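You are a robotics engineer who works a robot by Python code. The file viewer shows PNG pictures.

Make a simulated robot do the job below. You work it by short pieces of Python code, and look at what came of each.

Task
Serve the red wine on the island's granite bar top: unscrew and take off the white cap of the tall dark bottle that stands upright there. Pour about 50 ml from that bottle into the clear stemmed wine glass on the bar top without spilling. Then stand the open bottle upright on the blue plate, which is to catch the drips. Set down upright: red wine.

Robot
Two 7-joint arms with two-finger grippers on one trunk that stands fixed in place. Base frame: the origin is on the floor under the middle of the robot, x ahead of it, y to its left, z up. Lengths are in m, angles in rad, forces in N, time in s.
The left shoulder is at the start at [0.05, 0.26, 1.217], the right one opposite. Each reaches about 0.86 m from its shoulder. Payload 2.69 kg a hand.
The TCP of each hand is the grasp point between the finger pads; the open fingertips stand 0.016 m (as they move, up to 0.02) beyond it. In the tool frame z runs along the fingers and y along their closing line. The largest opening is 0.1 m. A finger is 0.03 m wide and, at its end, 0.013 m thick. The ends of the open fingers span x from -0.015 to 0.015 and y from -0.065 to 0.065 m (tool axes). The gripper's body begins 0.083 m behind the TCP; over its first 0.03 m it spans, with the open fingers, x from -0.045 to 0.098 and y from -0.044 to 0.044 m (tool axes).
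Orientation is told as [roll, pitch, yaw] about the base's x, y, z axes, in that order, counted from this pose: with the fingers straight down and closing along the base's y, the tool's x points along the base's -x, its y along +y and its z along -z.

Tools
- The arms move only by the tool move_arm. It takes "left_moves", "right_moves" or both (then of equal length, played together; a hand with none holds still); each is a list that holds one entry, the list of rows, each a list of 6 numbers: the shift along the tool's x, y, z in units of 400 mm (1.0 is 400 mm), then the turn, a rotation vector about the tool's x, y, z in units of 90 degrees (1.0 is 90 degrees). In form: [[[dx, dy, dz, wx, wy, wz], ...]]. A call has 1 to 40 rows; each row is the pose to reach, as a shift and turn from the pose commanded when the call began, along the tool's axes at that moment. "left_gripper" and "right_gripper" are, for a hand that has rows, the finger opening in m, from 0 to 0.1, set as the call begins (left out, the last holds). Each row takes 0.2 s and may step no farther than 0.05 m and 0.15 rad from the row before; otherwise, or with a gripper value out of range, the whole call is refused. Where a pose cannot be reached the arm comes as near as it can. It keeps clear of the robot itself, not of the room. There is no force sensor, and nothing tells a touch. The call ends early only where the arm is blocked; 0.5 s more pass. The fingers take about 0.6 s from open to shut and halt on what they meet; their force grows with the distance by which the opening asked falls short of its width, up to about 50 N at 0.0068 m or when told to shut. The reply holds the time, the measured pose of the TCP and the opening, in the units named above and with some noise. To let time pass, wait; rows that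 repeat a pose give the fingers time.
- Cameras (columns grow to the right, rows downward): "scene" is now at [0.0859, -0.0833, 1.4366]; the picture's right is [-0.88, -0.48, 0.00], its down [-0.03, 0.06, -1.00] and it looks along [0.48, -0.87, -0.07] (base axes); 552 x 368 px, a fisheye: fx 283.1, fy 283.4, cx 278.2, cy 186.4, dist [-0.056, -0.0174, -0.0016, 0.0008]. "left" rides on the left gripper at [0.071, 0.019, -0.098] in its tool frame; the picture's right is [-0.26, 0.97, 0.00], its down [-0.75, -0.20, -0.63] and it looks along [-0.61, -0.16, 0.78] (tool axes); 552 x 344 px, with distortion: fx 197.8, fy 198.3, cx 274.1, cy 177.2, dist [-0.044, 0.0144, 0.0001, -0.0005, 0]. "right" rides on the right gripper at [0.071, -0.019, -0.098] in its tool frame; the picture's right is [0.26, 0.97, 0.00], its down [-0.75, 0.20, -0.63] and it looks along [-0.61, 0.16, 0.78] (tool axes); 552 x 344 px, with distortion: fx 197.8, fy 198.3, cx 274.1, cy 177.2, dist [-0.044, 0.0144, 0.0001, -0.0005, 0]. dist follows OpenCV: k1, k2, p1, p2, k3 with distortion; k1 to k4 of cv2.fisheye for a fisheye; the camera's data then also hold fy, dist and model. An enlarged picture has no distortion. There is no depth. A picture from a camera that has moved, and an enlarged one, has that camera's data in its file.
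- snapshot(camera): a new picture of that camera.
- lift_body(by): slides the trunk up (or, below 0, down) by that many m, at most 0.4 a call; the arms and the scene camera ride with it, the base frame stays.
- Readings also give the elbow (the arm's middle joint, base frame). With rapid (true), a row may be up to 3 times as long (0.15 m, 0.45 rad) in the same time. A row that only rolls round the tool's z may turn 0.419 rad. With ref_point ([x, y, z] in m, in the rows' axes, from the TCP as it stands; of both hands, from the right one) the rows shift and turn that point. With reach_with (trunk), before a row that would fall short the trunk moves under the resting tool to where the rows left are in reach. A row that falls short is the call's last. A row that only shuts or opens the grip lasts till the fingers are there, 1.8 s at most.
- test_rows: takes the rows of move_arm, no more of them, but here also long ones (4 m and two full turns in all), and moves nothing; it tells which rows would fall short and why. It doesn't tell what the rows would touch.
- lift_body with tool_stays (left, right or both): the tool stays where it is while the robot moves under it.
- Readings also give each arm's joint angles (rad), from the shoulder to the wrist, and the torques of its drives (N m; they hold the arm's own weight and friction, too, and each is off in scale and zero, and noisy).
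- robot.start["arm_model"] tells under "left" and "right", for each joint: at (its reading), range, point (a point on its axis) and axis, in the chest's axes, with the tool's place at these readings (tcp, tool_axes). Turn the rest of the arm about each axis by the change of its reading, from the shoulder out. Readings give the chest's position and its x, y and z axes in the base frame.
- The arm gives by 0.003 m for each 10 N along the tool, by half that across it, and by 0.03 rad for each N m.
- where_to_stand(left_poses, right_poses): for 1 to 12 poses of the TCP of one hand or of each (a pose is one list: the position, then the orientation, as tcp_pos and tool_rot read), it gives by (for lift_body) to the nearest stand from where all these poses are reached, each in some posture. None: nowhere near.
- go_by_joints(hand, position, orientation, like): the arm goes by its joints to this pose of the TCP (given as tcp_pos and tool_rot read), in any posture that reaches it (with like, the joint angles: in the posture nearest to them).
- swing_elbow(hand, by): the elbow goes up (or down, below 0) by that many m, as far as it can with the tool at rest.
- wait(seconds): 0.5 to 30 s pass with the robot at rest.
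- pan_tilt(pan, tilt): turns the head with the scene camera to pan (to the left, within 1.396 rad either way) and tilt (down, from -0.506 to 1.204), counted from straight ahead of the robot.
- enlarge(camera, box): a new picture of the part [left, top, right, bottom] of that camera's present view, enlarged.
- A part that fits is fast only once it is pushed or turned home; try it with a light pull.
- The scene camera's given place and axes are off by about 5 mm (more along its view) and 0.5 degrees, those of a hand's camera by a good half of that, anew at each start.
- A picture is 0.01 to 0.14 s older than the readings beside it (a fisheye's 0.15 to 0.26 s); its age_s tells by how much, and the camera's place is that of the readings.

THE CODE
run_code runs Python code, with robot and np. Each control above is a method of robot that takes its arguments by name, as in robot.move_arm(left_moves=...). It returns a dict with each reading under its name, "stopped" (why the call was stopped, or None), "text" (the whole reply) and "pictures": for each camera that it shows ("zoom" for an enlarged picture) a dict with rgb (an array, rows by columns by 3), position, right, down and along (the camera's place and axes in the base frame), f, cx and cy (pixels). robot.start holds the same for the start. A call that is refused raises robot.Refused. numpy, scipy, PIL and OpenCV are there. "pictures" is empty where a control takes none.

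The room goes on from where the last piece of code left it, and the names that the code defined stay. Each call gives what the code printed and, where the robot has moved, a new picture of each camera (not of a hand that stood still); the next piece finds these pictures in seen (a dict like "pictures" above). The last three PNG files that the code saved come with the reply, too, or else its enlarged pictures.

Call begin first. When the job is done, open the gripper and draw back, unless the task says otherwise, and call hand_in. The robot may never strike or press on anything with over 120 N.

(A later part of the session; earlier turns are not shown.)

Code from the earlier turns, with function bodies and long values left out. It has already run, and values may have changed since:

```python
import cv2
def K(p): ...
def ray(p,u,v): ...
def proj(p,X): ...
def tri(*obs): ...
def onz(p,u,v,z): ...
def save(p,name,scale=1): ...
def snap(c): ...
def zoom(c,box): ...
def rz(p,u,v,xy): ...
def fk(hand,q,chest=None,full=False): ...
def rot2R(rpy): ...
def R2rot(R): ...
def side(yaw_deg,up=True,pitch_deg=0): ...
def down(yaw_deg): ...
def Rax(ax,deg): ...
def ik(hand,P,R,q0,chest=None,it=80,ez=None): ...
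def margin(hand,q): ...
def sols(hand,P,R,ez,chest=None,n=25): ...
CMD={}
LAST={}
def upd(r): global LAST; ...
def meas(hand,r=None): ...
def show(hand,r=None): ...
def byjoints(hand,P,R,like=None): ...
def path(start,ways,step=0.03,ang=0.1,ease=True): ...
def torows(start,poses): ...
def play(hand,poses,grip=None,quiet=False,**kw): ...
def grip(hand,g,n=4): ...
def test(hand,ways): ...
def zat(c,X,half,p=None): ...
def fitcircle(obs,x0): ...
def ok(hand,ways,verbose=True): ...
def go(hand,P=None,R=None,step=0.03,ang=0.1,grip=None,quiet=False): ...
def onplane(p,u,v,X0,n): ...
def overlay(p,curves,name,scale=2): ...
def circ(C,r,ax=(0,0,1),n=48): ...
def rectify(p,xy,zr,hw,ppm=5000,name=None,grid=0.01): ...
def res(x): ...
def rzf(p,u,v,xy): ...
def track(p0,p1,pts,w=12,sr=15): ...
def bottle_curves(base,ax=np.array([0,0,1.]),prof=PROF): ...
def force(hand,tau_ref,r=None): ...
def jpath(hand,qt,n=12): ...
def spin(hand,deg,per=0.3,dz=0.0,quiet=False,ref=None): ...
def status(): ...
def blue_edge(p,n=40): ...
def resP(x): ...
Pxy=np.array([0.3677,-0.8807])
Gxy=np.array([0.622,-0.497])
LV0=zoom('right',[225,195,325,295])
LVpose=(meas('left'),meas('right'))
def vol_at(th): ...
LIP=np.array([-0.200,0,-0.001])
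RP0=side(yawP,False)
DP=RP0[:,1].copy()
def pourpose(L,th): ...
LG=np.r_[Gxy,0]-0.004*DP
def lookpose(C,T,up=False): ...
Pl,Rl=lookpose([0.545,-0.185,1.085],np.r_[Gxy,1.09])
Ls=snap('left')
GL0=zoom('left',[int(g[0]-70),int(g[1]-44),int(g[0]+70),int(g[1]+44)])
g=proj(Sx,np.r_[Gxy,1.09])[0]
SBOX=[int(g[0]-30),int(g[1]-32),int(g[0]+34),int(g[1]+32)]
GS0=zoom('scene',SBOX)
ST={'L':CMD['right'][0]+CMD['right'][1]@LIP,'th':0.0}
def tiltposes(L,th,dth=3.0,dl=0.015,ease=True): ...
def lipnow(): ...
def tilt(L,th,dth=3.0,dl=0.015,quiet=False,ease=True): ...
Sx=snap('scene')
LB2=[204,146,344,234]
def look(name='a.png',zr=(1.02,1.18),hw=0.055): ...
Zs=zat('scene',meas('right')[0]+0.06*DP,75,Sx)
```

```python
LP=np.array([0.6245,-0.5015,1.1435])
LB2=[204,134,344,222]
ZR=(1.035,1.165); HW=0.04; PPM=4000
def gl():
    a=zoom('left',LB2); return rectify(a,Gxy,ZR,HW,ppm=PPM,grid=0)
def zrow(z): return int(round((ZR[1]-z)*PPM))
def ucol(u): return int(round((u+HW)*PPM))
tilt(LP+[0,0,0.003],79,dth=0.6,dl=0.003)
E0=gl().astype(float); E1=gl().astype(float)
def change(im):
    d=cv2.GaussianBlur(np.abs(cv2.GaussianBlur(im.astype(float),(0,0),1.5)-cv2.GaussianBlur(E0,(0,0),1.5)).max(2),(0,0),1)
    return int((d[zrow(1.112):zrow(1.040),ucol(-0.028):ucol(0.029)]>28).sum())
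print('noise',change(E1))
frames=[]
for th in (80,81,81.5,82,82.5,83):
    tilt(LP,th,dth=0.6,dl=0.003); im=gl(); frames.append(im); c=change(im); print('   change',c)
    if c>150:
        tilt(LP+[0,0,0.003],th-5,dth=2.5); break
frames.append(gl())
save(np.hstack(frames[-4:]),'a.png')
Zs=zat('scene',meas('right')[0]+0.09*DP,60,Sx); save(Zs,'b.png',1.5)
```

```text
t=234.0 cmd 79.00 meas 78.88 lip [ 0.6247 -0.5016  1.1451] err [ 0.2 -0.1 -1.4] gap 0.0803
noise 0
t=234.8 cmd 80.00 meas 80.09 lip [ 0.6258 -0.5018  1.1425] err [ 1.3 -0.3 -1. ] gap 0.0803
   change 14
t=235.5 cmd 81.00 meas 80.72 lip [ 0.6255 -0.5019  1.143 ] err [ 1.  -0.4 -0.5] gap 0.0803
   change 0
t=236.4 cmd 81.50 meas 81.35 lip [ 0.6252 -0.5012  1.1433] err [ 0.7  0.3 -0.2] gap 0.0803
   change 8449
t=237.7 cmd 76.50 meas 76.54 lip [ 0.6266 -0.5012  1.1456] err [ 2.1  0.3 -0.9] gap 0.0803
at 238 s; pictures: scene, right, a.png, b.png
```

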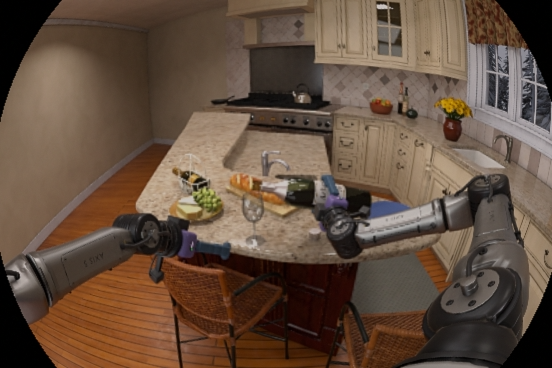

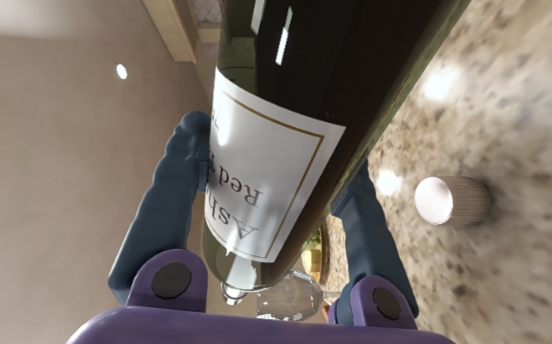

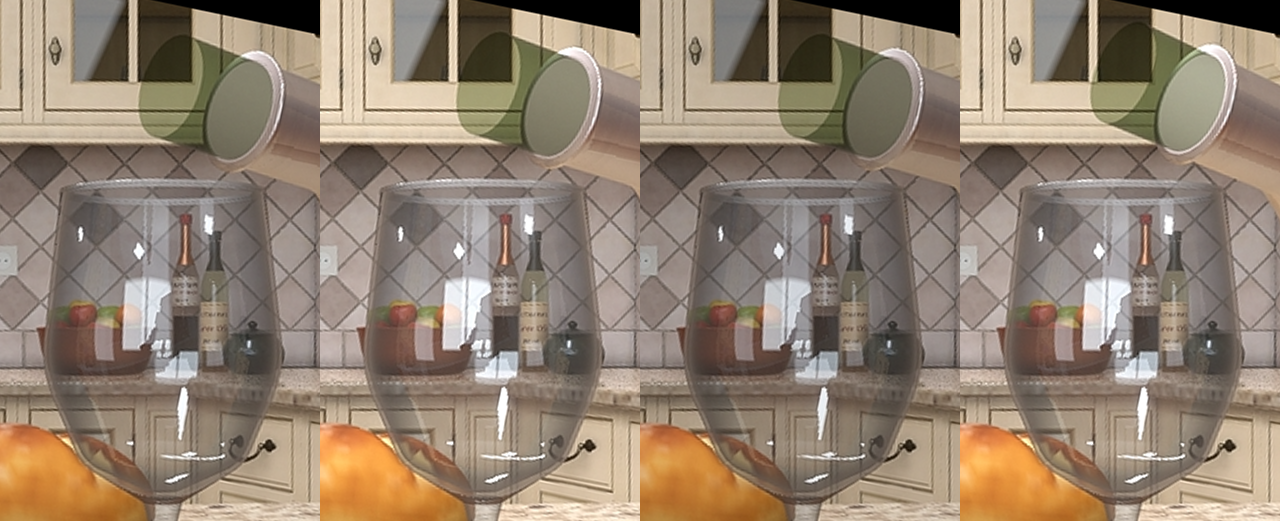

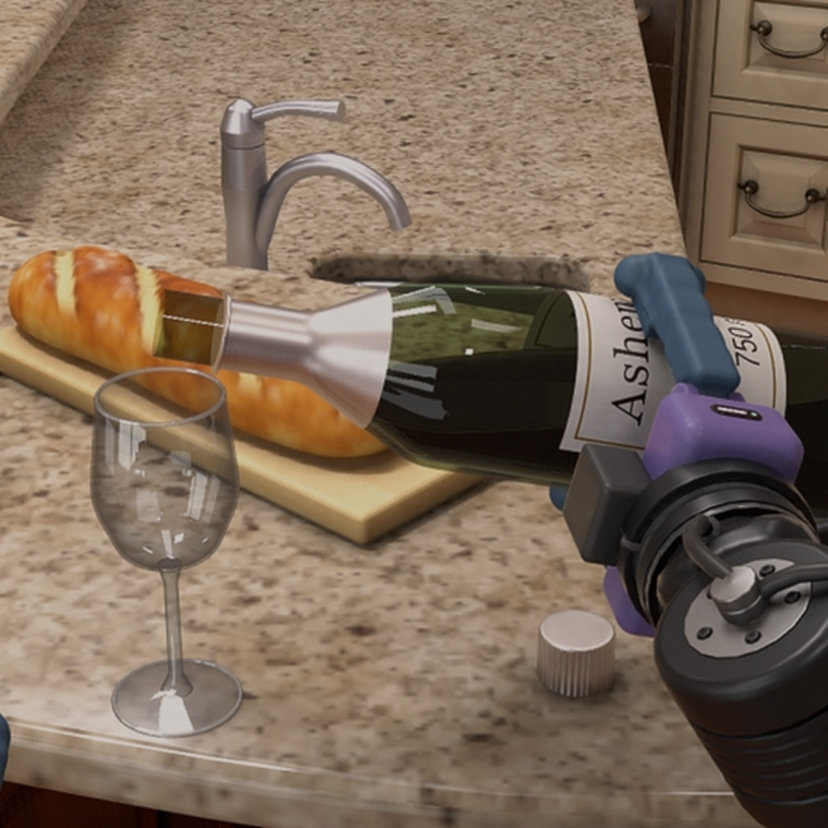

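```python
def ratio(im):
    A=cv2.GaussianBlur(im.astype(float),(0,0),1.5)+5; B=cv2.GaussianBlur(E0,(0,0),1.5)+5
    r=A/B; g=np.median(r[zrow(1.115):zrow(1.085)].reshape(-1,3),0); return r/g
def change(im):
    r=ratio(im)[...,1]
    return int((r[zrow(1.112):zrow(1.040),ucol(-0.028):ucol(0.029)]<0.72).sum())
print([change(f) for f in frames])
frames=[]
tilt(LP,81,dth=0.9,dl=0.003)
for th in (81.5,82,82.5,83,83.5,84,84.5):
    tilt(LP,th,dth=0.6,dl=0.003); im=gl(); frames.append(im); c=change(im); print('   change',c)
    if c>120: break
tilt(LP+[0,0,0.003],th-5,dth=2.5)
frames.append(gl())
save(np.hstack(frames[-4:]),'a.png')
Zs=zat('scene',meas('right')[0]+0.09*DP,60,Sx); save(Zs,'b.png',1.5)
```

```text
[0, 0, 0, 0]
t=239.7 cmd 81.00 meas 80.72 lip [ 0.626  -0.5019  1.1452] err [ 1.5 -0.4  1.7] gap 0.0803
t=240.3 cmd 81.50 meas 81.41 lip [ 0.6262 -0.5027  1.1437] err [ 1.7 -1.2  0.2] gap 0.0803
   change 0
t=241.3 cmd 82.00 meas 82.09 lip [ 0.6245 -0.502   1.1424] err [ 0.  -0.5 -1.1] gap 0.0803
   change 0
t=242.3 cmd 82.50 meas 82.21 lip [ 0.624  -0.5007  1.1444] err [-0.5  0.8  0.9] gap 0.0803
   change 0
t=243.5 cmd 83.00 meas 82.90 lip [ 0.6255 -0.5024  1.1426] err [ 1.  -0.9 -0.9] gap 0.0803
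   change 0
t=244.3 cmd 83.50 meas 83.30 lip [ 0.6252 -0.5028  1.1439] err [ 0.7 -1.3  0.4] gap 0.0803
   change 0
t=245.2 cmd 84.00 meas 84.04 lip [ 0.6253 -0.5024  1.1405] err [ 0.8 -0.9 -3. ] gap 0.0803
   change 0
t=246.1 cmd 84.50 meas 84.27 lip [ 0.6246 -0.5012  1.1443] err [0.1 0.3 0.8] gap 0.0803
   change 0
t=247.4 cmd 79.50 meas 79.40 lip [ 0.6251 -0.5026  1.1461] err [ 0.6 -1.1 -0.4] gap 0.0803
at 248 s; pictures: scene, right, a.png, b.png
```

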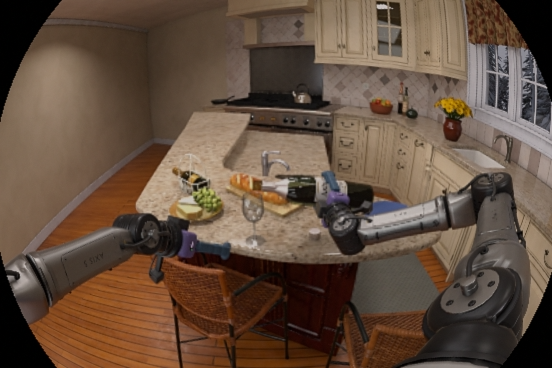

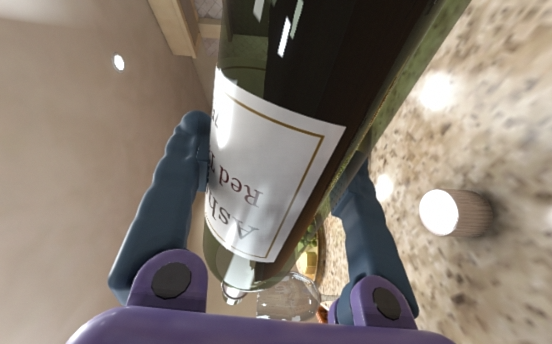

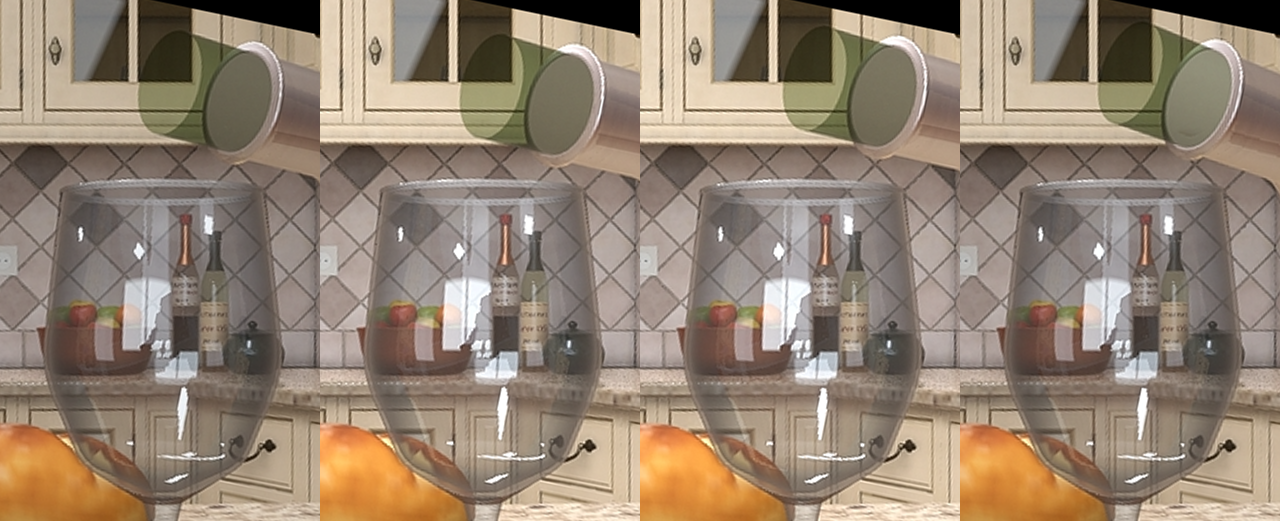

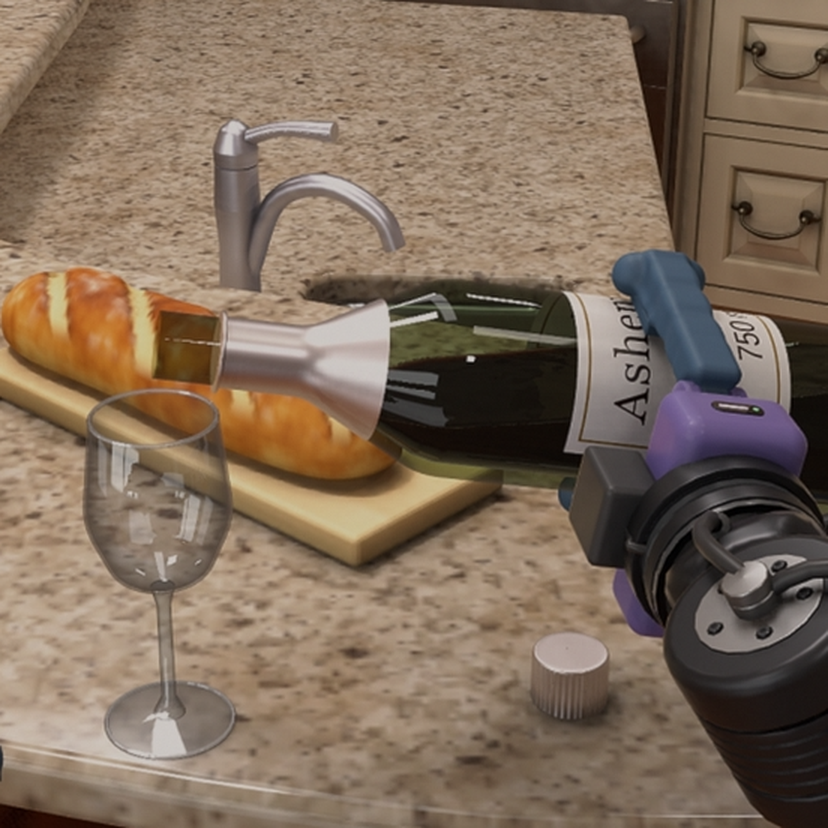

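```python
frames=[]
tilt(LP,84,dth=0.9,dl=0.003)
for th in (84.5,85,85.5,86,86.5,87,87.5):
    tilt(LP,th,dth=0.6,dl=0.003); im=gl(); frames.append(im); c=change(im); print('   change',c)
    if c>120: break
tilt(LP+[0,0,0.002],th-5,dth=2.5)
frames.append(gl())
save(np.hstack(frames[-4:]),'a.png')
Zs=zat('scene',meas('right')[0]+0.09*DP,60,Sx); save(Zs,'b.png',1.5)
```

```text
t=250.8 cmd 84.00 meas 83.93 lip [ 0.6246 -0.5021  1.1433] err [ 0.1 -0.6 -0.2] gap 0.0803
t=251.4 cmd 84.50 meas 84.50 lip [ 0.6262 -0.5009  1.1436] err [1.7 0.6 0.1] gap 0.0803
   change 0
t=252.4 cmd 85.00 meas 84.84 lip [ 0.6249 -0.5008  1.1435] err [ 0.4  0.7 -0. ] gap 0.0803
   change 0
t=253.3 cmd 85.50 meas 85.59 lip [ 0.6256 -0.501   1.143 ] err [ 1.1  0.5 -0.5] gap 0.0803
   change 22
t=254.2 cmd 86.00 meas 85.59 lip [ 0.6252 -0.5019  1.1437] err [ 0.7 -0.4  0.2] gap 0.0803
   change 1605
t=255.4 cmd 81.00 meas 80.95 lip [ 0.6248 -0.5018  1.1439] err [ 0.3 -0.3 -1.6] gap 0.0803
at 256 s; pictures: scene, right, a.png, b.png
```

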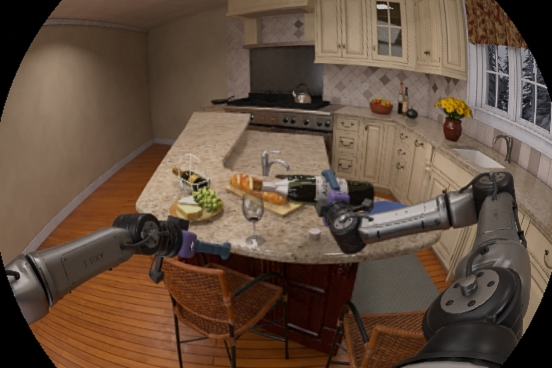

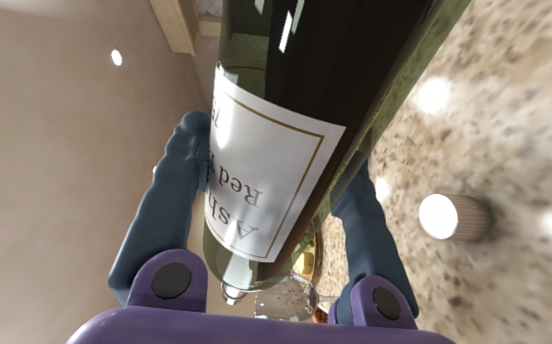

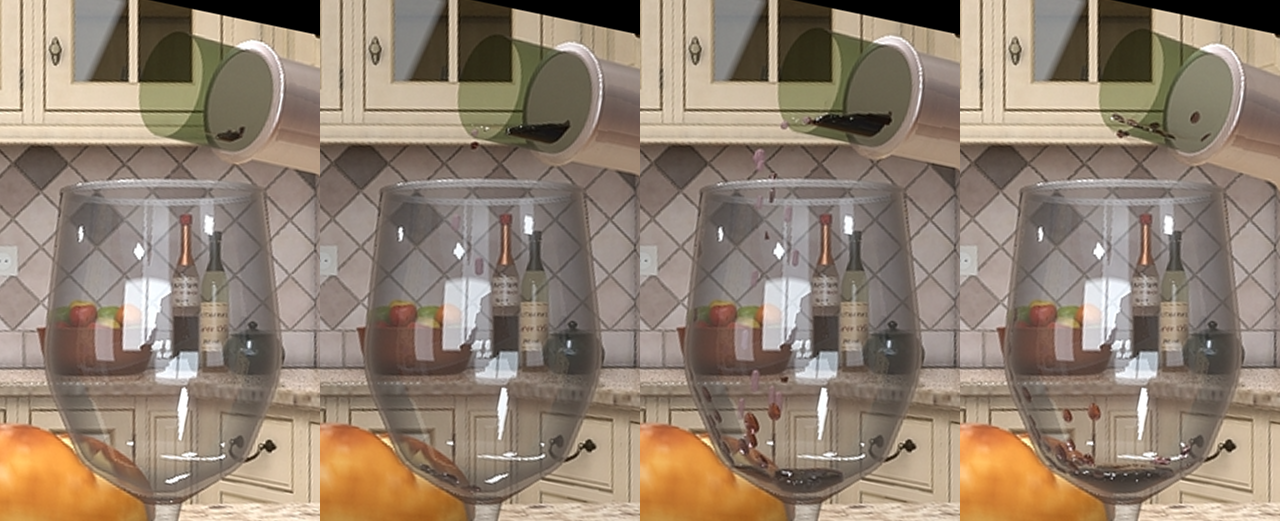

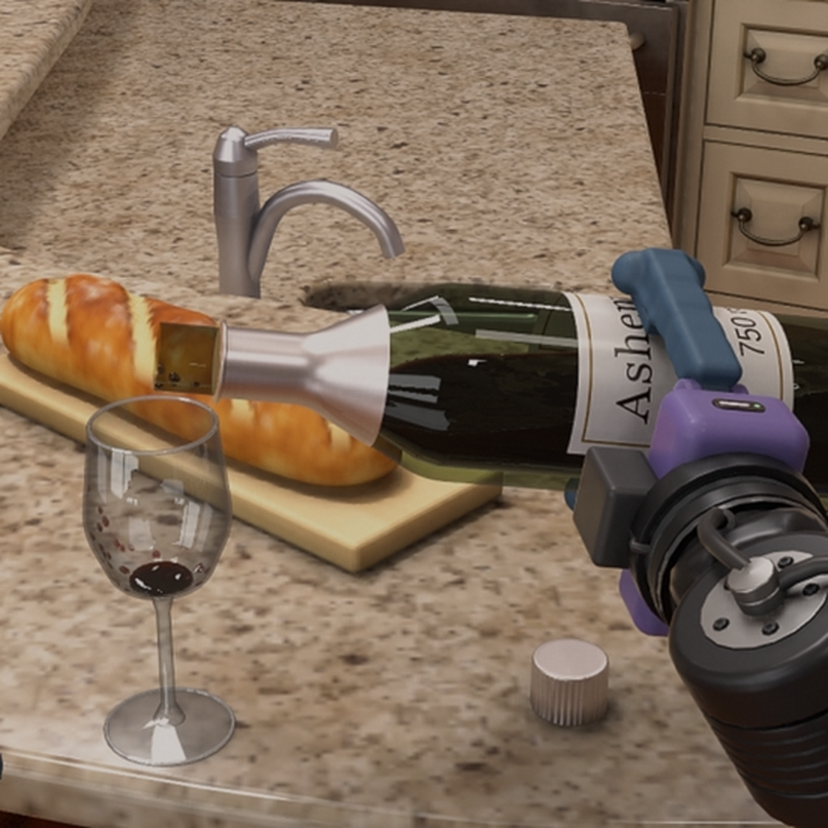

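```python
GZ=[1.0405,1.0505,1.0685,1.0745,1.1175]; GR=[0.003,0.019,0.0277,0.0282,0.0245]
def gvol(z):
    zz=np.linspace(1.0405,max(z,1.0406),200); return float(np.trapezoid(np.pi*np.interp(zz,GZ,GR)**2,zz)*1e6)
zc=Ls['position'][2]; Dg=np.linalg.norm(Ls['position'][:2]-Gxy)
def level(im):
    r=ratio(im)[...,1]; top=1.0405; miss=0
    for y in range(zrow(1.044),zrow(1.11),-1):
        z=ZR[1]-y/PPM; w=0.7*np.interp(z,GZ,GR)
        f=(r[y,ucol(0.0008-w):ucol(0.0008+w)]<0.72).mean()
        if f>0.5: top=z; miss=0
        else:
            miss+=1
            if miss>14: break
    rr=np.interp(top,GZ,GR); z=zc-(zc-top)*(Dg+rr)/Dg if top<zc else top
    return z,gvol(z)
print(zc,Dg,[level(f) for f in frames[-3:]])
LP=np.array([0.6245,-0.5015,1.1425])-0.005*DP
def pour(th0,target,tmax,thmax,rate=3.0):
    log=[];frames=[]; tilt(LP,th0-1,dth=1.0,dl=0.003,quiet=True); th=th0; tilt(LP,th,dth=0.5,quiet=True); t0=LAST['t']; tl=t0
    try:
        while True:
            im=gl(); z,v=level(im); t=LAST['t']; l,tm=lipnow(); log.append((t,v)); frames.append(im)
            print('t %.1f cmd %.2f meas %.2f level %.4f vol %.1f lip'%(t,th,tm,z,v),np.round((l-LP)*1000,1))
            old=[x for x in log if t-x[0]>=1.4]; q=(v-old[-1][1])/(t-old[-1][0]) if old else None
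            if v+(max(q,0)*1.0 if q else 0)>=target or t-t0>tmax: break
            if q is not None and q<rate and t-tl>1.5 and th<thmax:
                th+=0.25; tilt(LP,th,quiet=True); tl=LAST['t']
            else: upd(robot.wait(seconds=0.5))
    finally:
        tilt(LP+[0,0,0.003],th-5,dth=2.5)
    return frames,th
frames,thL=pour(86.0,24,14,87.25)
upd(robot.wait(seconds=1.5)); fin=gl(); print('final',level(fin))
k=len(frames); save(np.hstack([frames[k//3],frames[2*k//3],frames[-1],fin]),'a.png')
Zs=zat('scene',np.r_[Gxy,1.06],45,Sx); save(Zs,'b.png',1.5)
```

```text
1.0853 0.3207323027074136 [(np.float64(1.0400809589527917), 0.0029809106951817965), (np.float64(1.045612840301499), 0.8970726994537384), (np.float64(1.0460406929069126), 1.0755951427044277)]
t 260.8 cmd 86.00 meas 85.93 level 1.0478 vol 2.0 lip [-1.  -0.2 -2. ]
t 261.7 cmd 86.00 meas 85.93 level 1.0535 vol 8.2 lip [-0.9 -0.2 -2.1]
t 262.6 cmd 86.00 meas 85.93 level 1.0563 vol 12.1 lip [-0.9 -0.2 -2.1]
t 263.6 cmd 86.00 meas 85.93 level 1.0589 vol 16.2 lip [-0.9 -0.2 -2.1]
t 264.5 cmd 86.00 meas 85.93 level 1.0605 vol 18.9 lip [-0.9 -0.2 -2.1]
t 265.4 cmd 86.00 meas 85.93 level 1.0605 vol 18.9 lip [-0.9 -0.2 -2.1]
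t 266.5 cmd 86.25 meas 86.05 level 1.0626 vol 22.8 lip [-1.7 -0.5 -0.9]
t=268.4 cmd 81.25 meas 81.29 lip [ 0.6203 -0.5059  1.1441] err [-1.  -0.6 -1.4] gap 0.0803
final (np.float64(1.0628289906811925), 23.29794761437556)
at 270 s; pictures: scene, right, a.png, b.png
```

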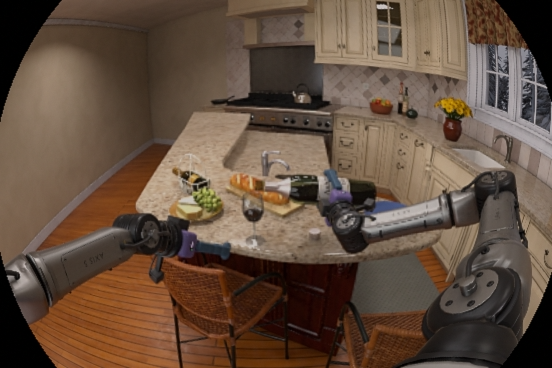

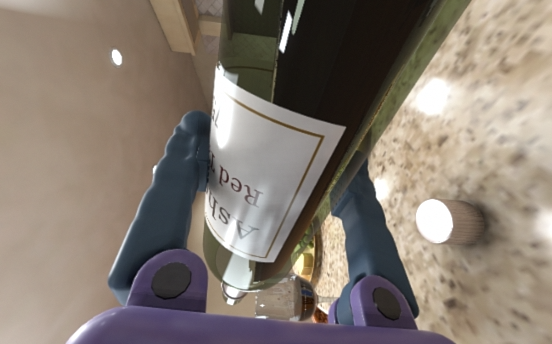

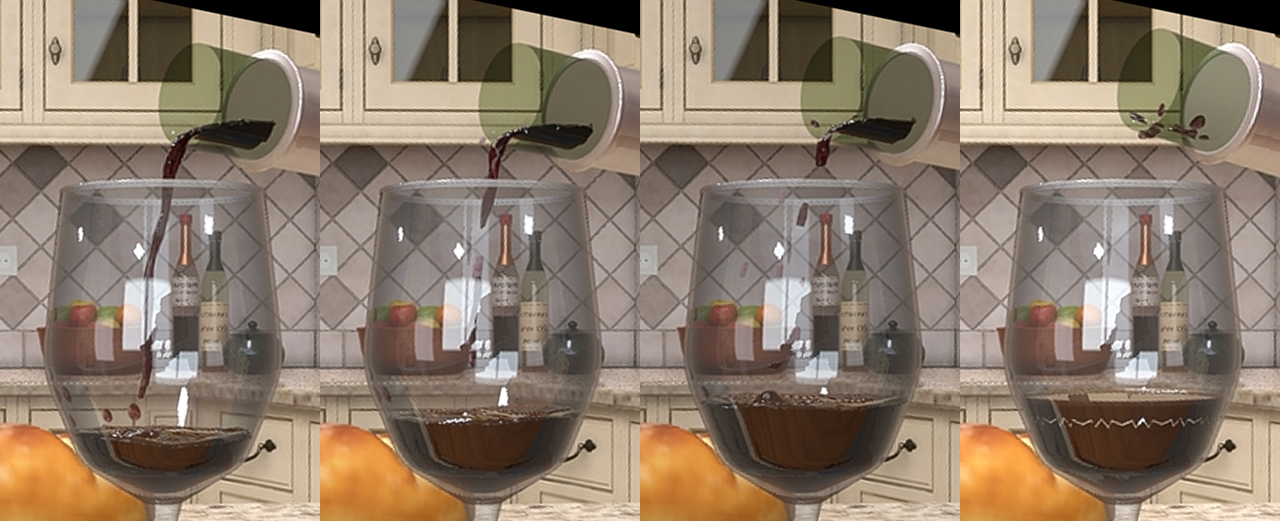

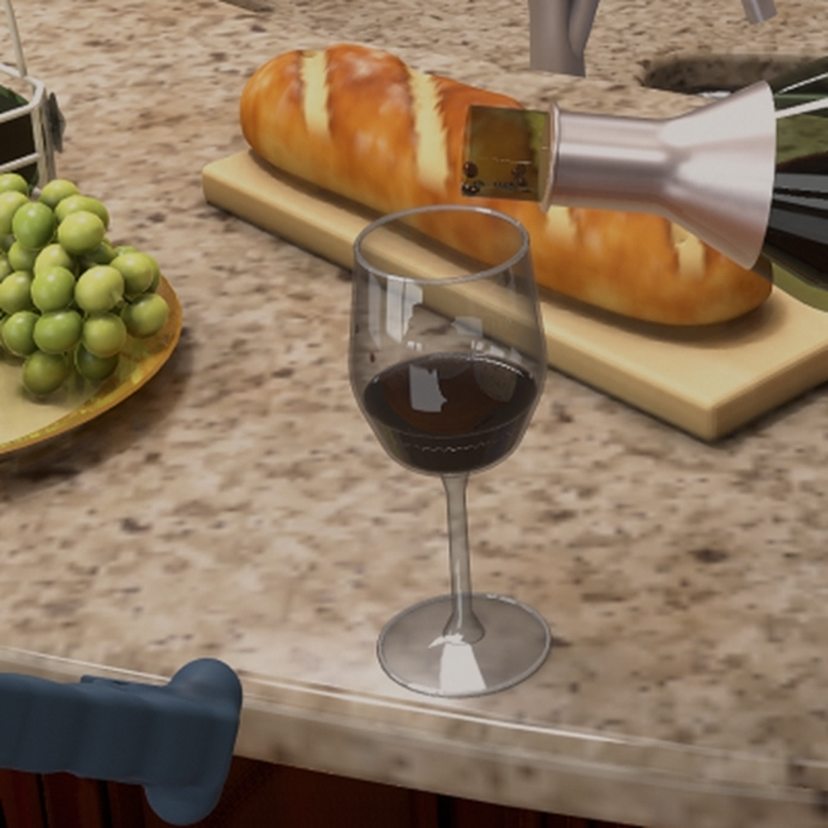

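```python
def gauge(name='a.png'):
    a=zoom('left',[228,142,320,200]); b=zat('scene',np.r_[Gxy,1.07],31,Sx)
    save(np.vstack([rectify(a,Gxy,(1.03,1.09),0.04,ppm=10000),rectify(b,Gxy,(1.03,1.09),0.04,ppm=10000)]),name); return a,b
a,b=gauge(); print([ (z,round(gvol(z),1)) for z in (1.064,1.0655,1.067,1.07,1.072,1.074,1.076)])
```

```text
[(1.064, 25.6), (1.0655, 28.8), (1.067, 32.1), (1.07, 39.3), (1.072, 44.2), (1.074, 49.1), (1.076, 54.1)]
at 270 s; pictures: a.png
```

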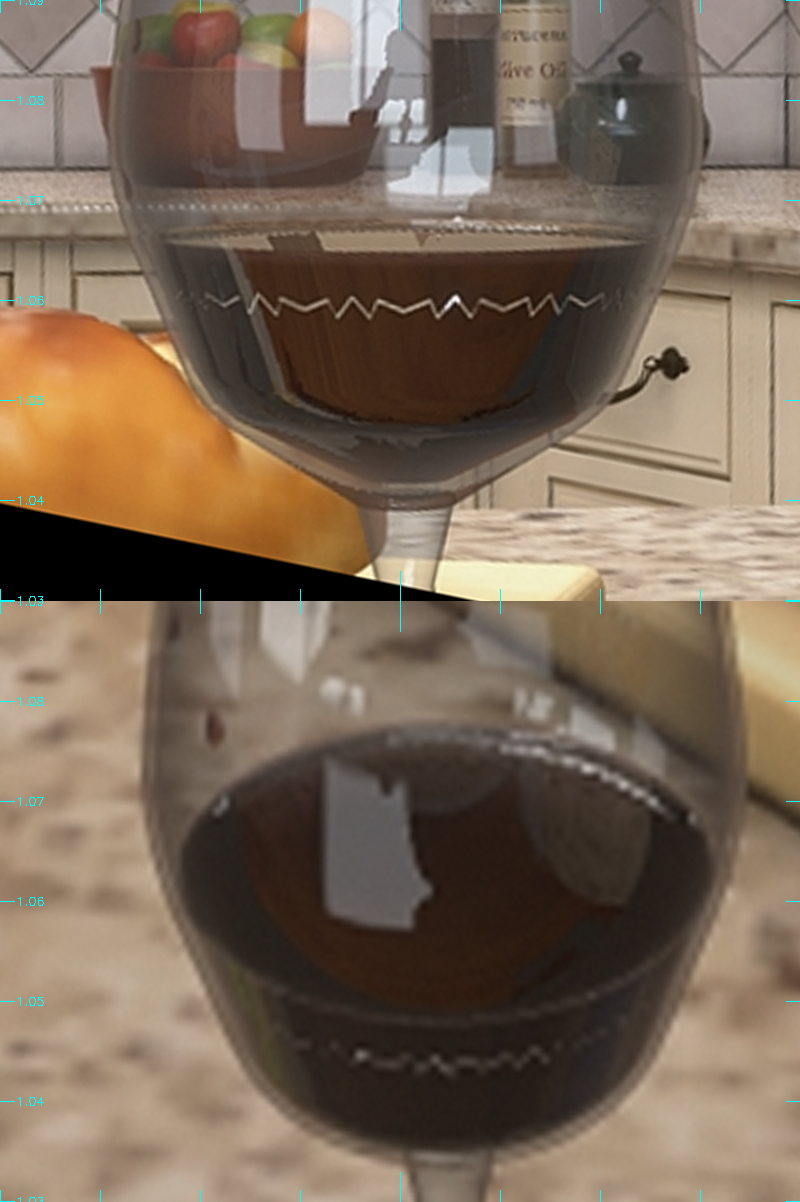

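```python
LP=LP+0.002*DP+[0,0,0.0005]
frames,thL=pour(86.35,41,5.0,86.6,rate=2.0)
upd(robot.wait(seconds=2.0)); fin=gl(); print('final',level(fin))
k=len(frames); save(np.hstack([frames[k//3],frames[2*k//3],frames[-1],fin]),'b.png')
a,b=gauge()
```

```text
t 272.8 cmd 86.35 meas 86.45 level 1.0670 vol 32.3 lip [ 1.2  0.7 -0. ]
t 273.8 cmd 86.35 meas 86.45 level 1.0698 vol 38.7 lip [ 1.3  0.6 -0. ]
t 274.7 cmd 86.35 meas 86.45 level 1.0703 vol 40.0 lip [ 1.4  0.7 -0. ]
t=276.2 cmd 81.35 meas 81.23 lip [ 0.6238 -0.5053  1.1455] err [ 1.3 -1.5 -0.5] gap 0.0803
final (np.float64(1.0697556938814774), 38.698256064901315)
at 278 s; pictures: scene, b.png, a.png
```

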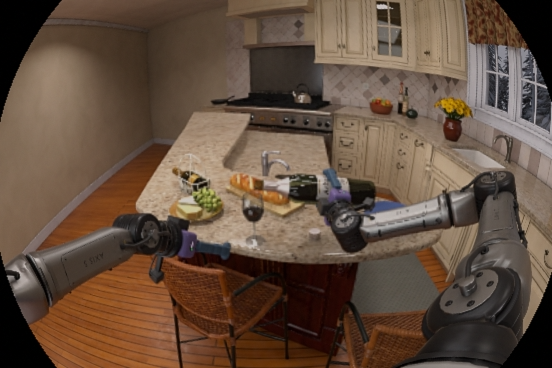

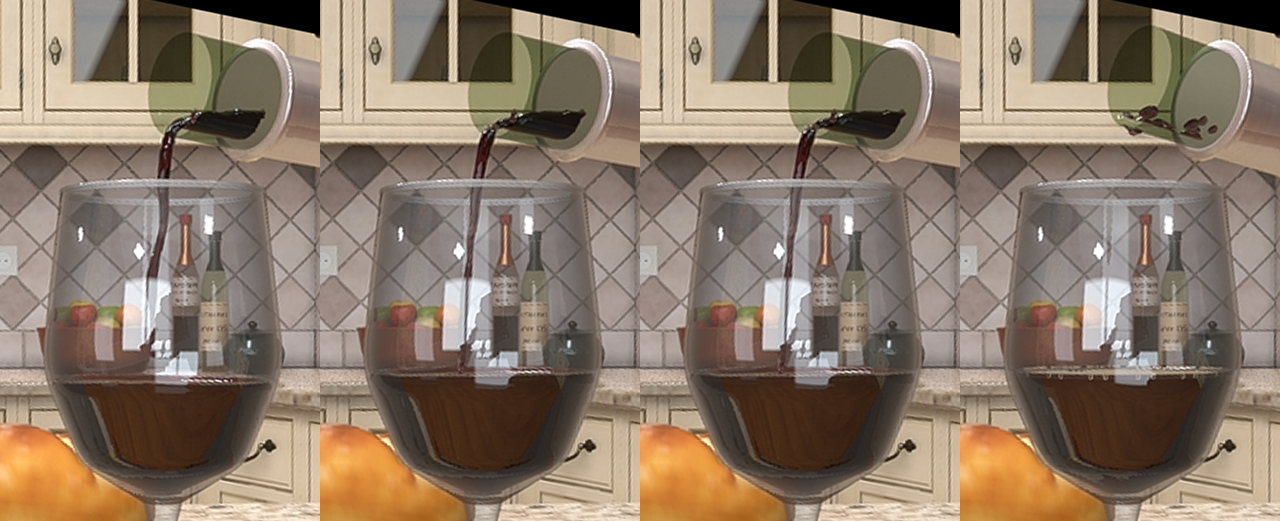

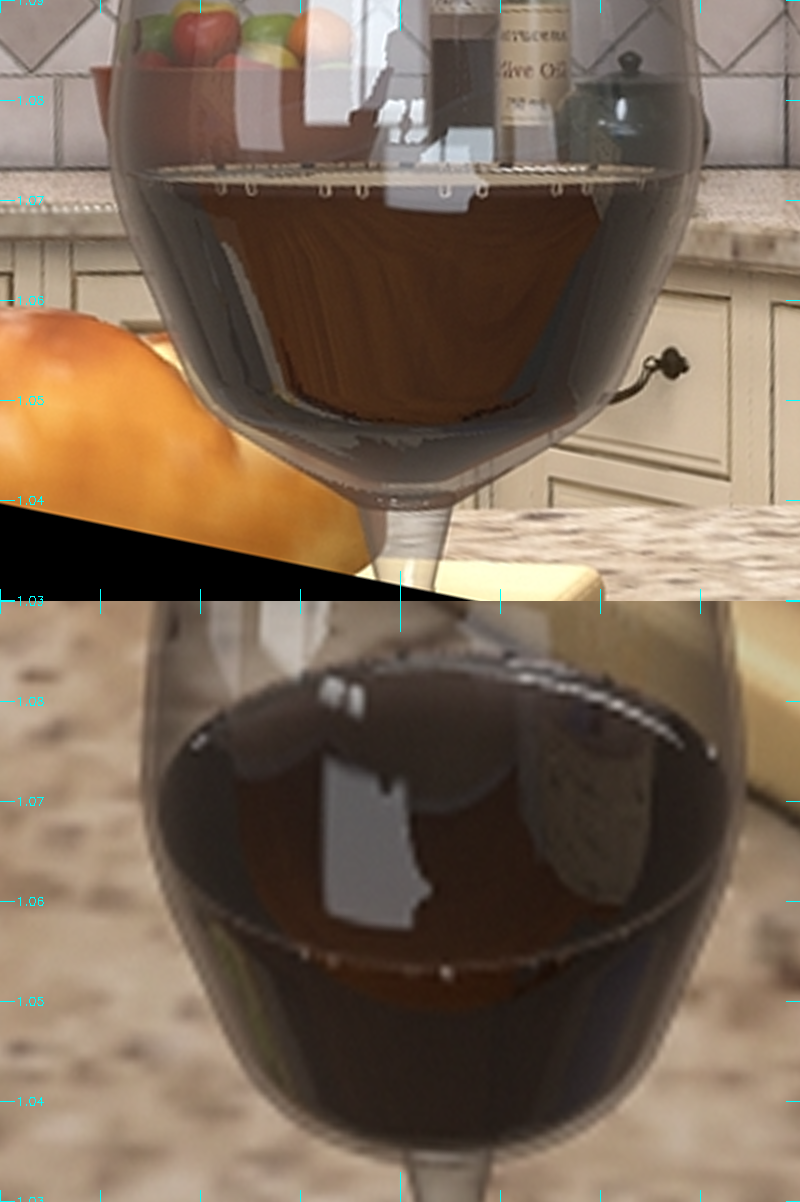

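```python
tilt(LP,85.3,dth=1.0,dl=0.003,quiet=True); tilt(LP,86.35,dth=0.5)
f1=gl()
tilt(LP+[0,0,0.003],81.3,dth=2.5)
upd(robot.wait(seconds=2.0)); fin=gl(); print('final',level(fin))
save(np.hstack([f1,fin]),'b.png')
a,b=gauge()
```

```text
t=281.1 cmd 86.35 meas 85.99 lip [ 0.6219 -0.5039  1.1434] err [-0.6 -0.1  0.4] gap 0.0803
t=282.4 cmd 81.30 meas 81.29 lip [ 0.6231 -0.5048  1.1452] err [ 0.5 -1.  -0.8] gap 0.0803
final (np.float64(1.0702974083160814), 40.016060941603165)
at 285 s; pictures: scene, b.png, a.png
```

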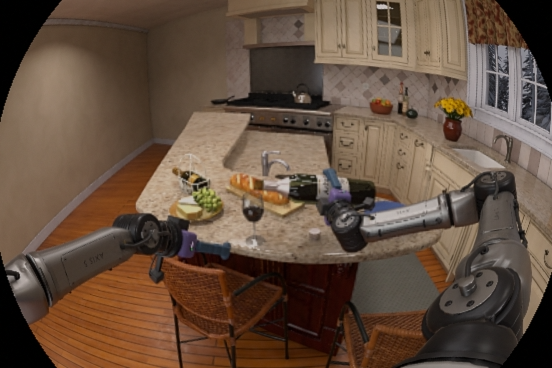

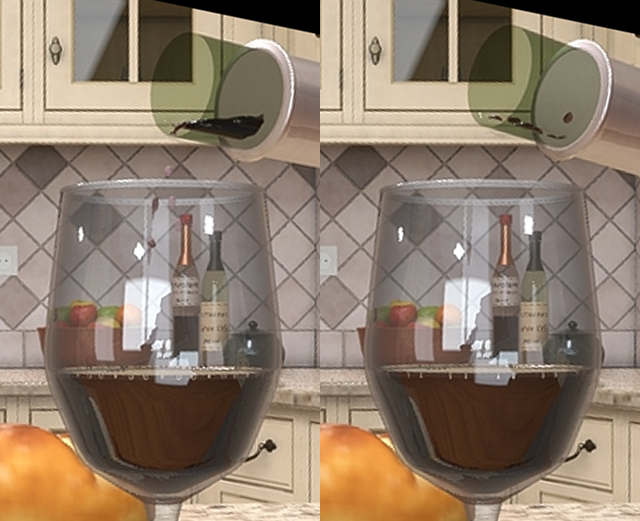

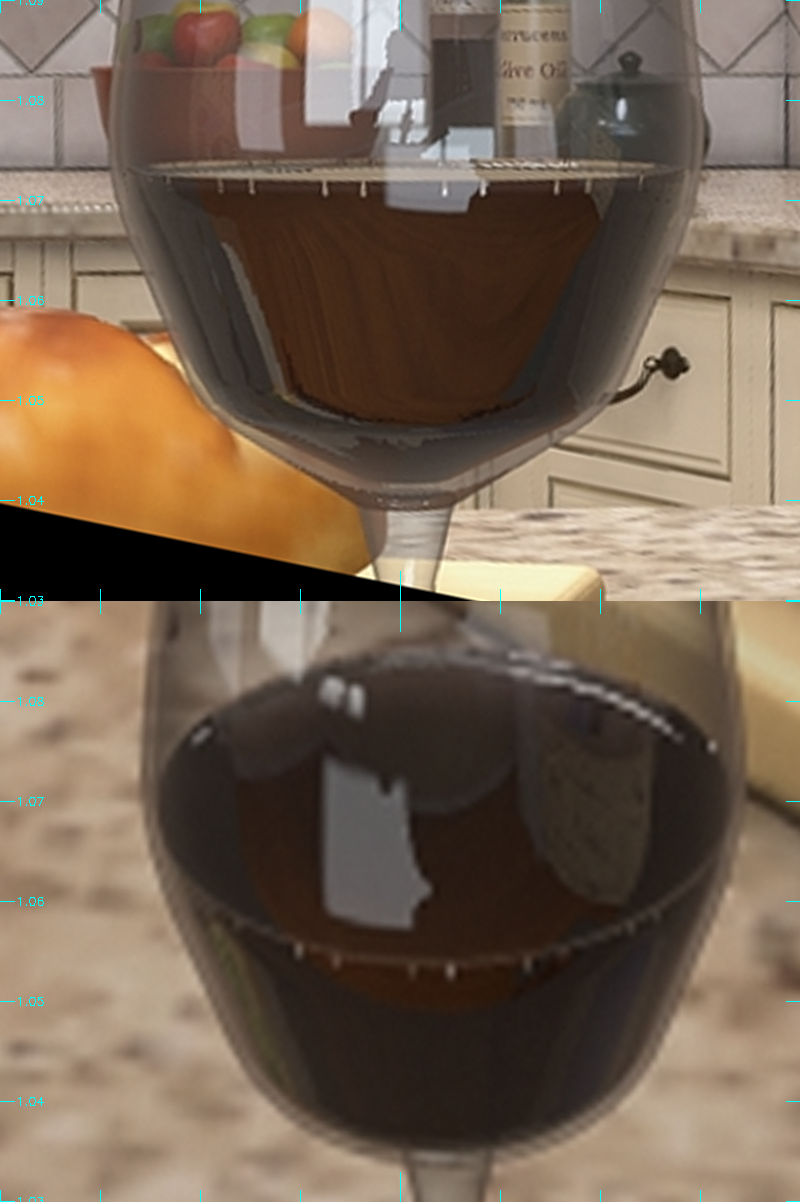

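```python
tilt(LP,85.4,dth=1.0,dl=0.003,quiet=True); tilt(LP,86.5,dth=0.4)
f1=gl()
if lipnow()[1]<86.3: upd(robot.wait(seconds=0.7))
tilt(LP+[0,0,0.003],81.3,dth=2.5)
upd(robot.wait(seconds=2.0)); fin=gl(); print('final',level(fin))
save(np.hstack([f1,fin]),'b.png')
a,b=gauge()
```

```text
t=287.6 cmd 86.50 meas 86.28 lip [ 0.6231 -0.5047  1.1431] err [ 0.5 -0.9  0.1] gap 0.0803
t=289.9 cmd 81.30 meas 81.29 lip [ 0.6246 -0.5049  1.1466] err [ 2.  -1.1  0.6] gap 0.0803
final (np.float64(1.072194431886627), 44.664614912122985)
at 292 s; pictures: scene, b.png, a.png
```

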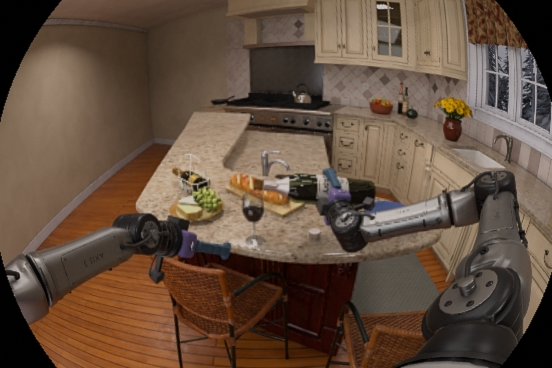

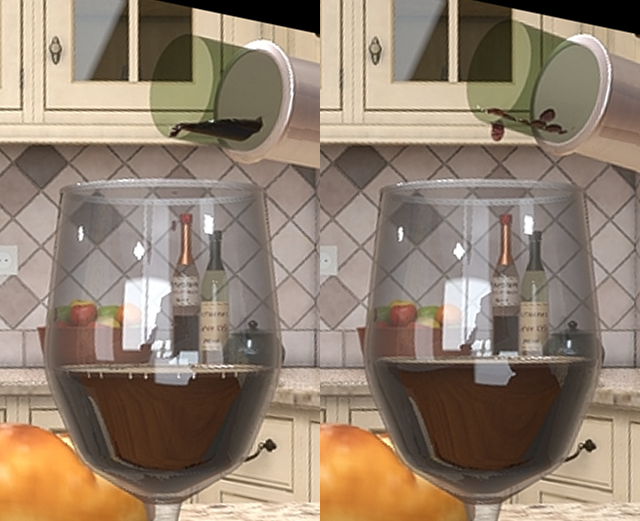

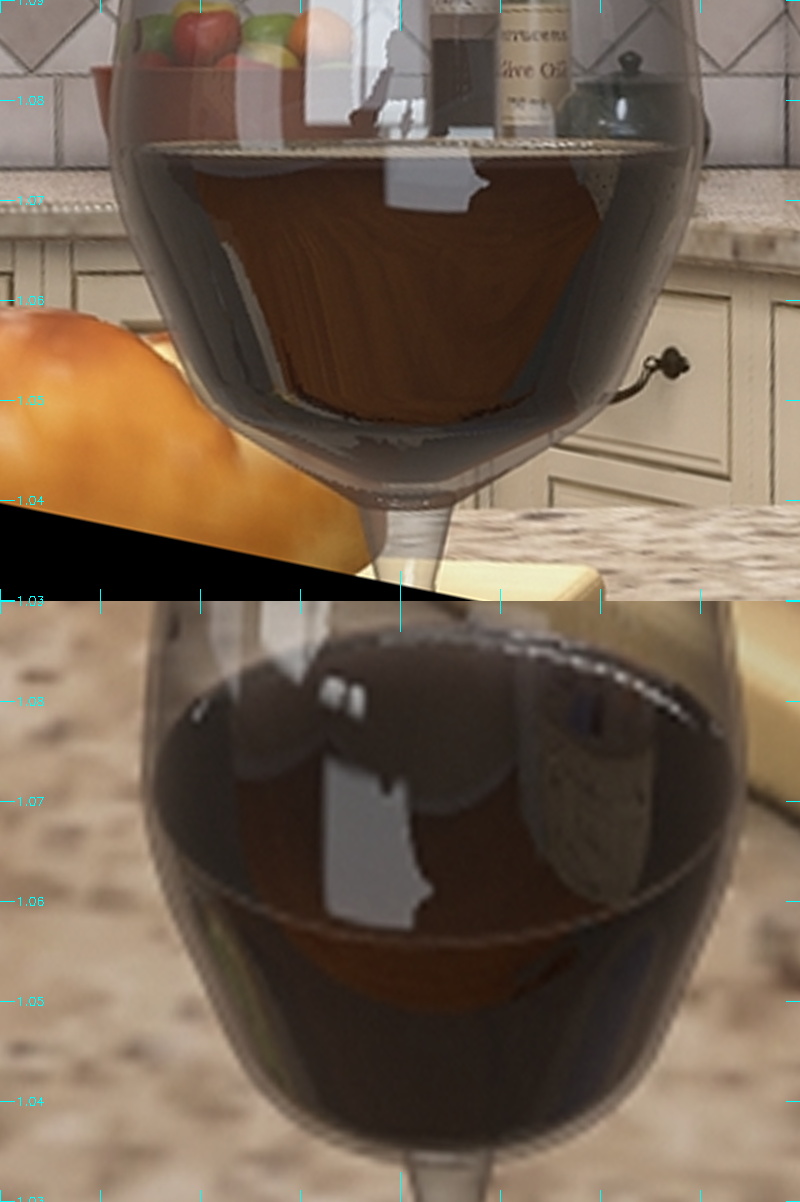

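```python
upd(robot.wait(seconds=3)); f1=gl()
tilt(LP+[0,0,0.012],76,dth=1.0,dl=0.004); upd(robot.wait(seconds=1.0)); f2=gl()
tilt(LP+[0,0,0.042],70,dth=1.2,dl=0.007)
tilt(LP+[0,0,0.105],60,dth=2.0,dl=0.012); upd(robot.wait(seconds=1.0))
Z1=zat('scene',ST['L']-0.02*DP,30,Sx)
tilt(LG-0.07*DP+[0,0,1.345],35,dth=2.5)
Lup=np.array([0.48,-0.665,1.20])+RP0@LIP
tilt(Lup,0,dth=3); show('right')
upd(robot.wait(seconds=2.0))
LV1=zoom('right',[225,195,325,295])
save(np.hstack([f1,f2]),'a.png'); save(np.hstack([LV0['rgb'],LV1['rgb']]),'b.png'); save(Z1,'c.png')
```

```text
t=297.1 cmd 76.00 meas 75.96 lip [ 0.6212 -0.5038  1.1544] err [-1.4 -0.  -0.6] gap 0.0803
t=300.2 cmd 70.00 meas 70.06 lip [ 0.6238 -0.5042  1.1853] err [ 1.3 -0.4  0.3] gap 0.0803
t=302.3 cmd 60.00 meas 60.03 lip [ 0.6225 -0.5032  1.2482] err [-0.1  0.6  0.2] gap 0.0803
t=306.3 cmd 35.00 meas 35.00 lip [ 0.5749 -0.554   1.3449] err [ 0.5 -0.3 -0.1] gap 0.0803
t=309.7 cmd 0.00 meas 0.33 lip [ 0.479  -0.6645  1.3994] err [-0.2 -0.2 -0.6] gap 0.0803
t=309.7 right [ 0.4787 -0.6656  1.1994] gap 0.0803 err mm [-1.3 -0.6 -0.6] deg [-0.12  0.31  0.01] 
    q [0.998, 1.758, -1.253, 1.986, -0.194, -0.969, 1.89] tau [10.46, 11.02, 14.37, -0.74, -2.41, -1.28, -0.01] elb [0.0182, -0.5882, 1.285] chest z 1.2572 stopped None
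at 312 s; pictures: scene, right, a.png, b.png, c.png
```

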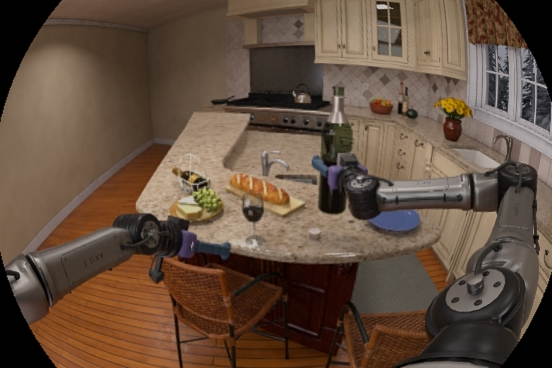

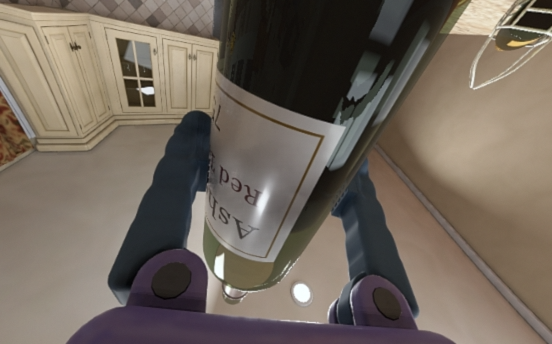

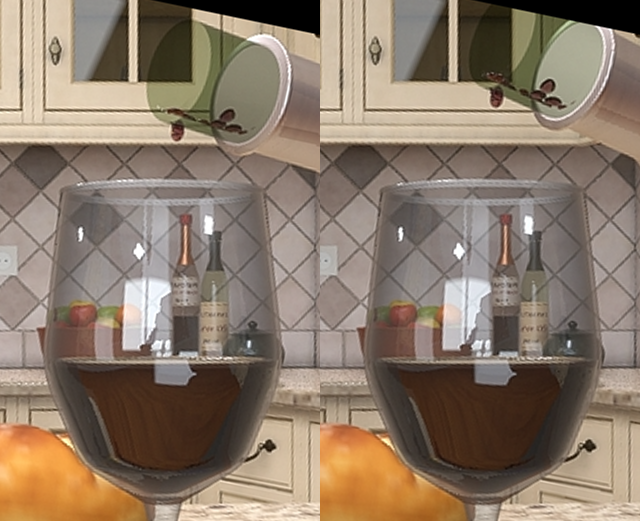

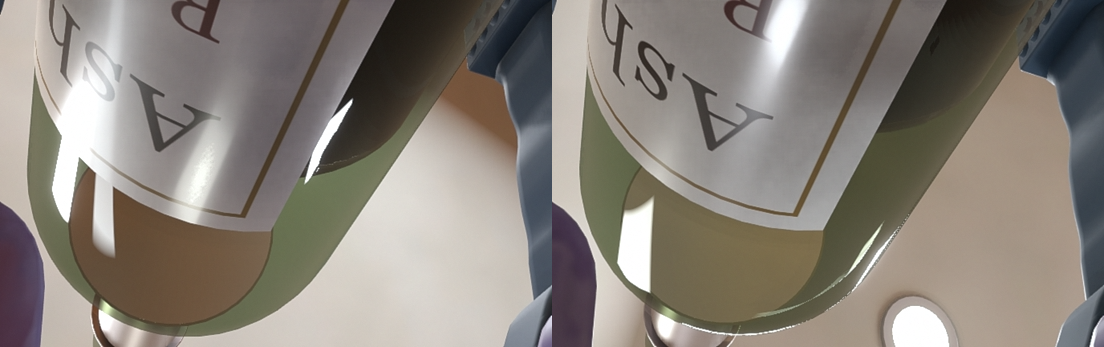

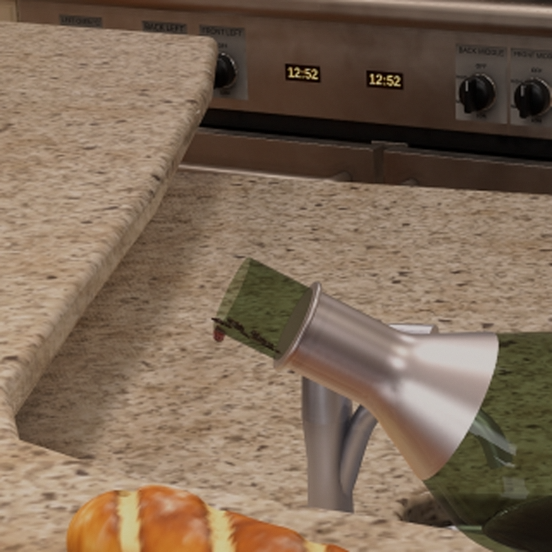

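```python
def cylh(p,u,v,P,R,r=0.0375):
    o,d=ray(p,u,v); o=R.T@(o-P); d=R.T@d; o[2]+=0.002
    A=d[1]**2+d[2]**2; B=o[1]*d[1]+o[2]*d[2]; C=o[1]**2+o[2]**2-r*r; t=(-B-np.sqrt(B*B-A*C))/A; return -(o+t*d)[0]
h0=cylh(LV0,309,178,*LVpose[1]); h1=cylh(LV1,327,133,*meas('right')); print(h0,h1,'ml',(h0-h1)*np.pi*0.0373**2*1e6)
RPL=side(-55,False); TPL=np.r_[Pxy,0]+0.002*RPL[:,2]
ways=[(TPL+[0,0,1.17],RPL),(TPL+[0,0,1.105],RPL),(TPL+[0,0,1.115]-0.12*RPL[:,2],RPL)]
if ok('right',ways):
    go('right',*ways[0],step=0.02,ang=0.05)
    go('right',TPL+[0,0,1.135],RPL,step=0.008)
    robot.pan_tilt(pan=-1.0,tilt=0.45); upd(robot.wait(seconds=0.5))
    Sx=snap('scene'); Zp=zat('scene',np.r_[Pxy,1.03],50,Sx); save(Zp,'a.png',1.5)
    Zl=zat('left',np.r_[Pxy,1.02],45); save(rectify(Zl,Pxy,(0.94,1.10),0.14,ppm=3000),'b.png')
```

```text
0.02094987005748948 0.009402707152181236 ml 50.471106854815645
t=315.2 right [ 0.3702 -0.884   1.1671] gap 0.0803 err mm [ 1.4 -1.7 -2.9] deg [0.32 0.22 0.11] 
    q [0.977, 1.859, -1.45, 1.494, -0.372, -0.689, 2.281] tau [6.28, 13.47, 13.18, -3.69, -1.57, -2.32, 0.04] elb [-0.0074, -0.5833, 1.3019] chest z 1.2572 stopped None
t=317.2 right [ 0.3695 -0.8821  1.1345] gap 0.0803 err mm [ 0.7  0.2 -0.5] deg [ 0.33  0.21 -0.  ] 
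    q [0.97, 1.812, -1.525, 1.464, -0.445, -0.737, 2.386] tau [6.72, 14.05, 12.49, -4.13, -1.4, -2.69, 0.03] elb [-0.0029, -0.5856, 1.2924] chest z 1.2572 stopped None
at 319 s; pictures: scene, right, a.png, b.png
```

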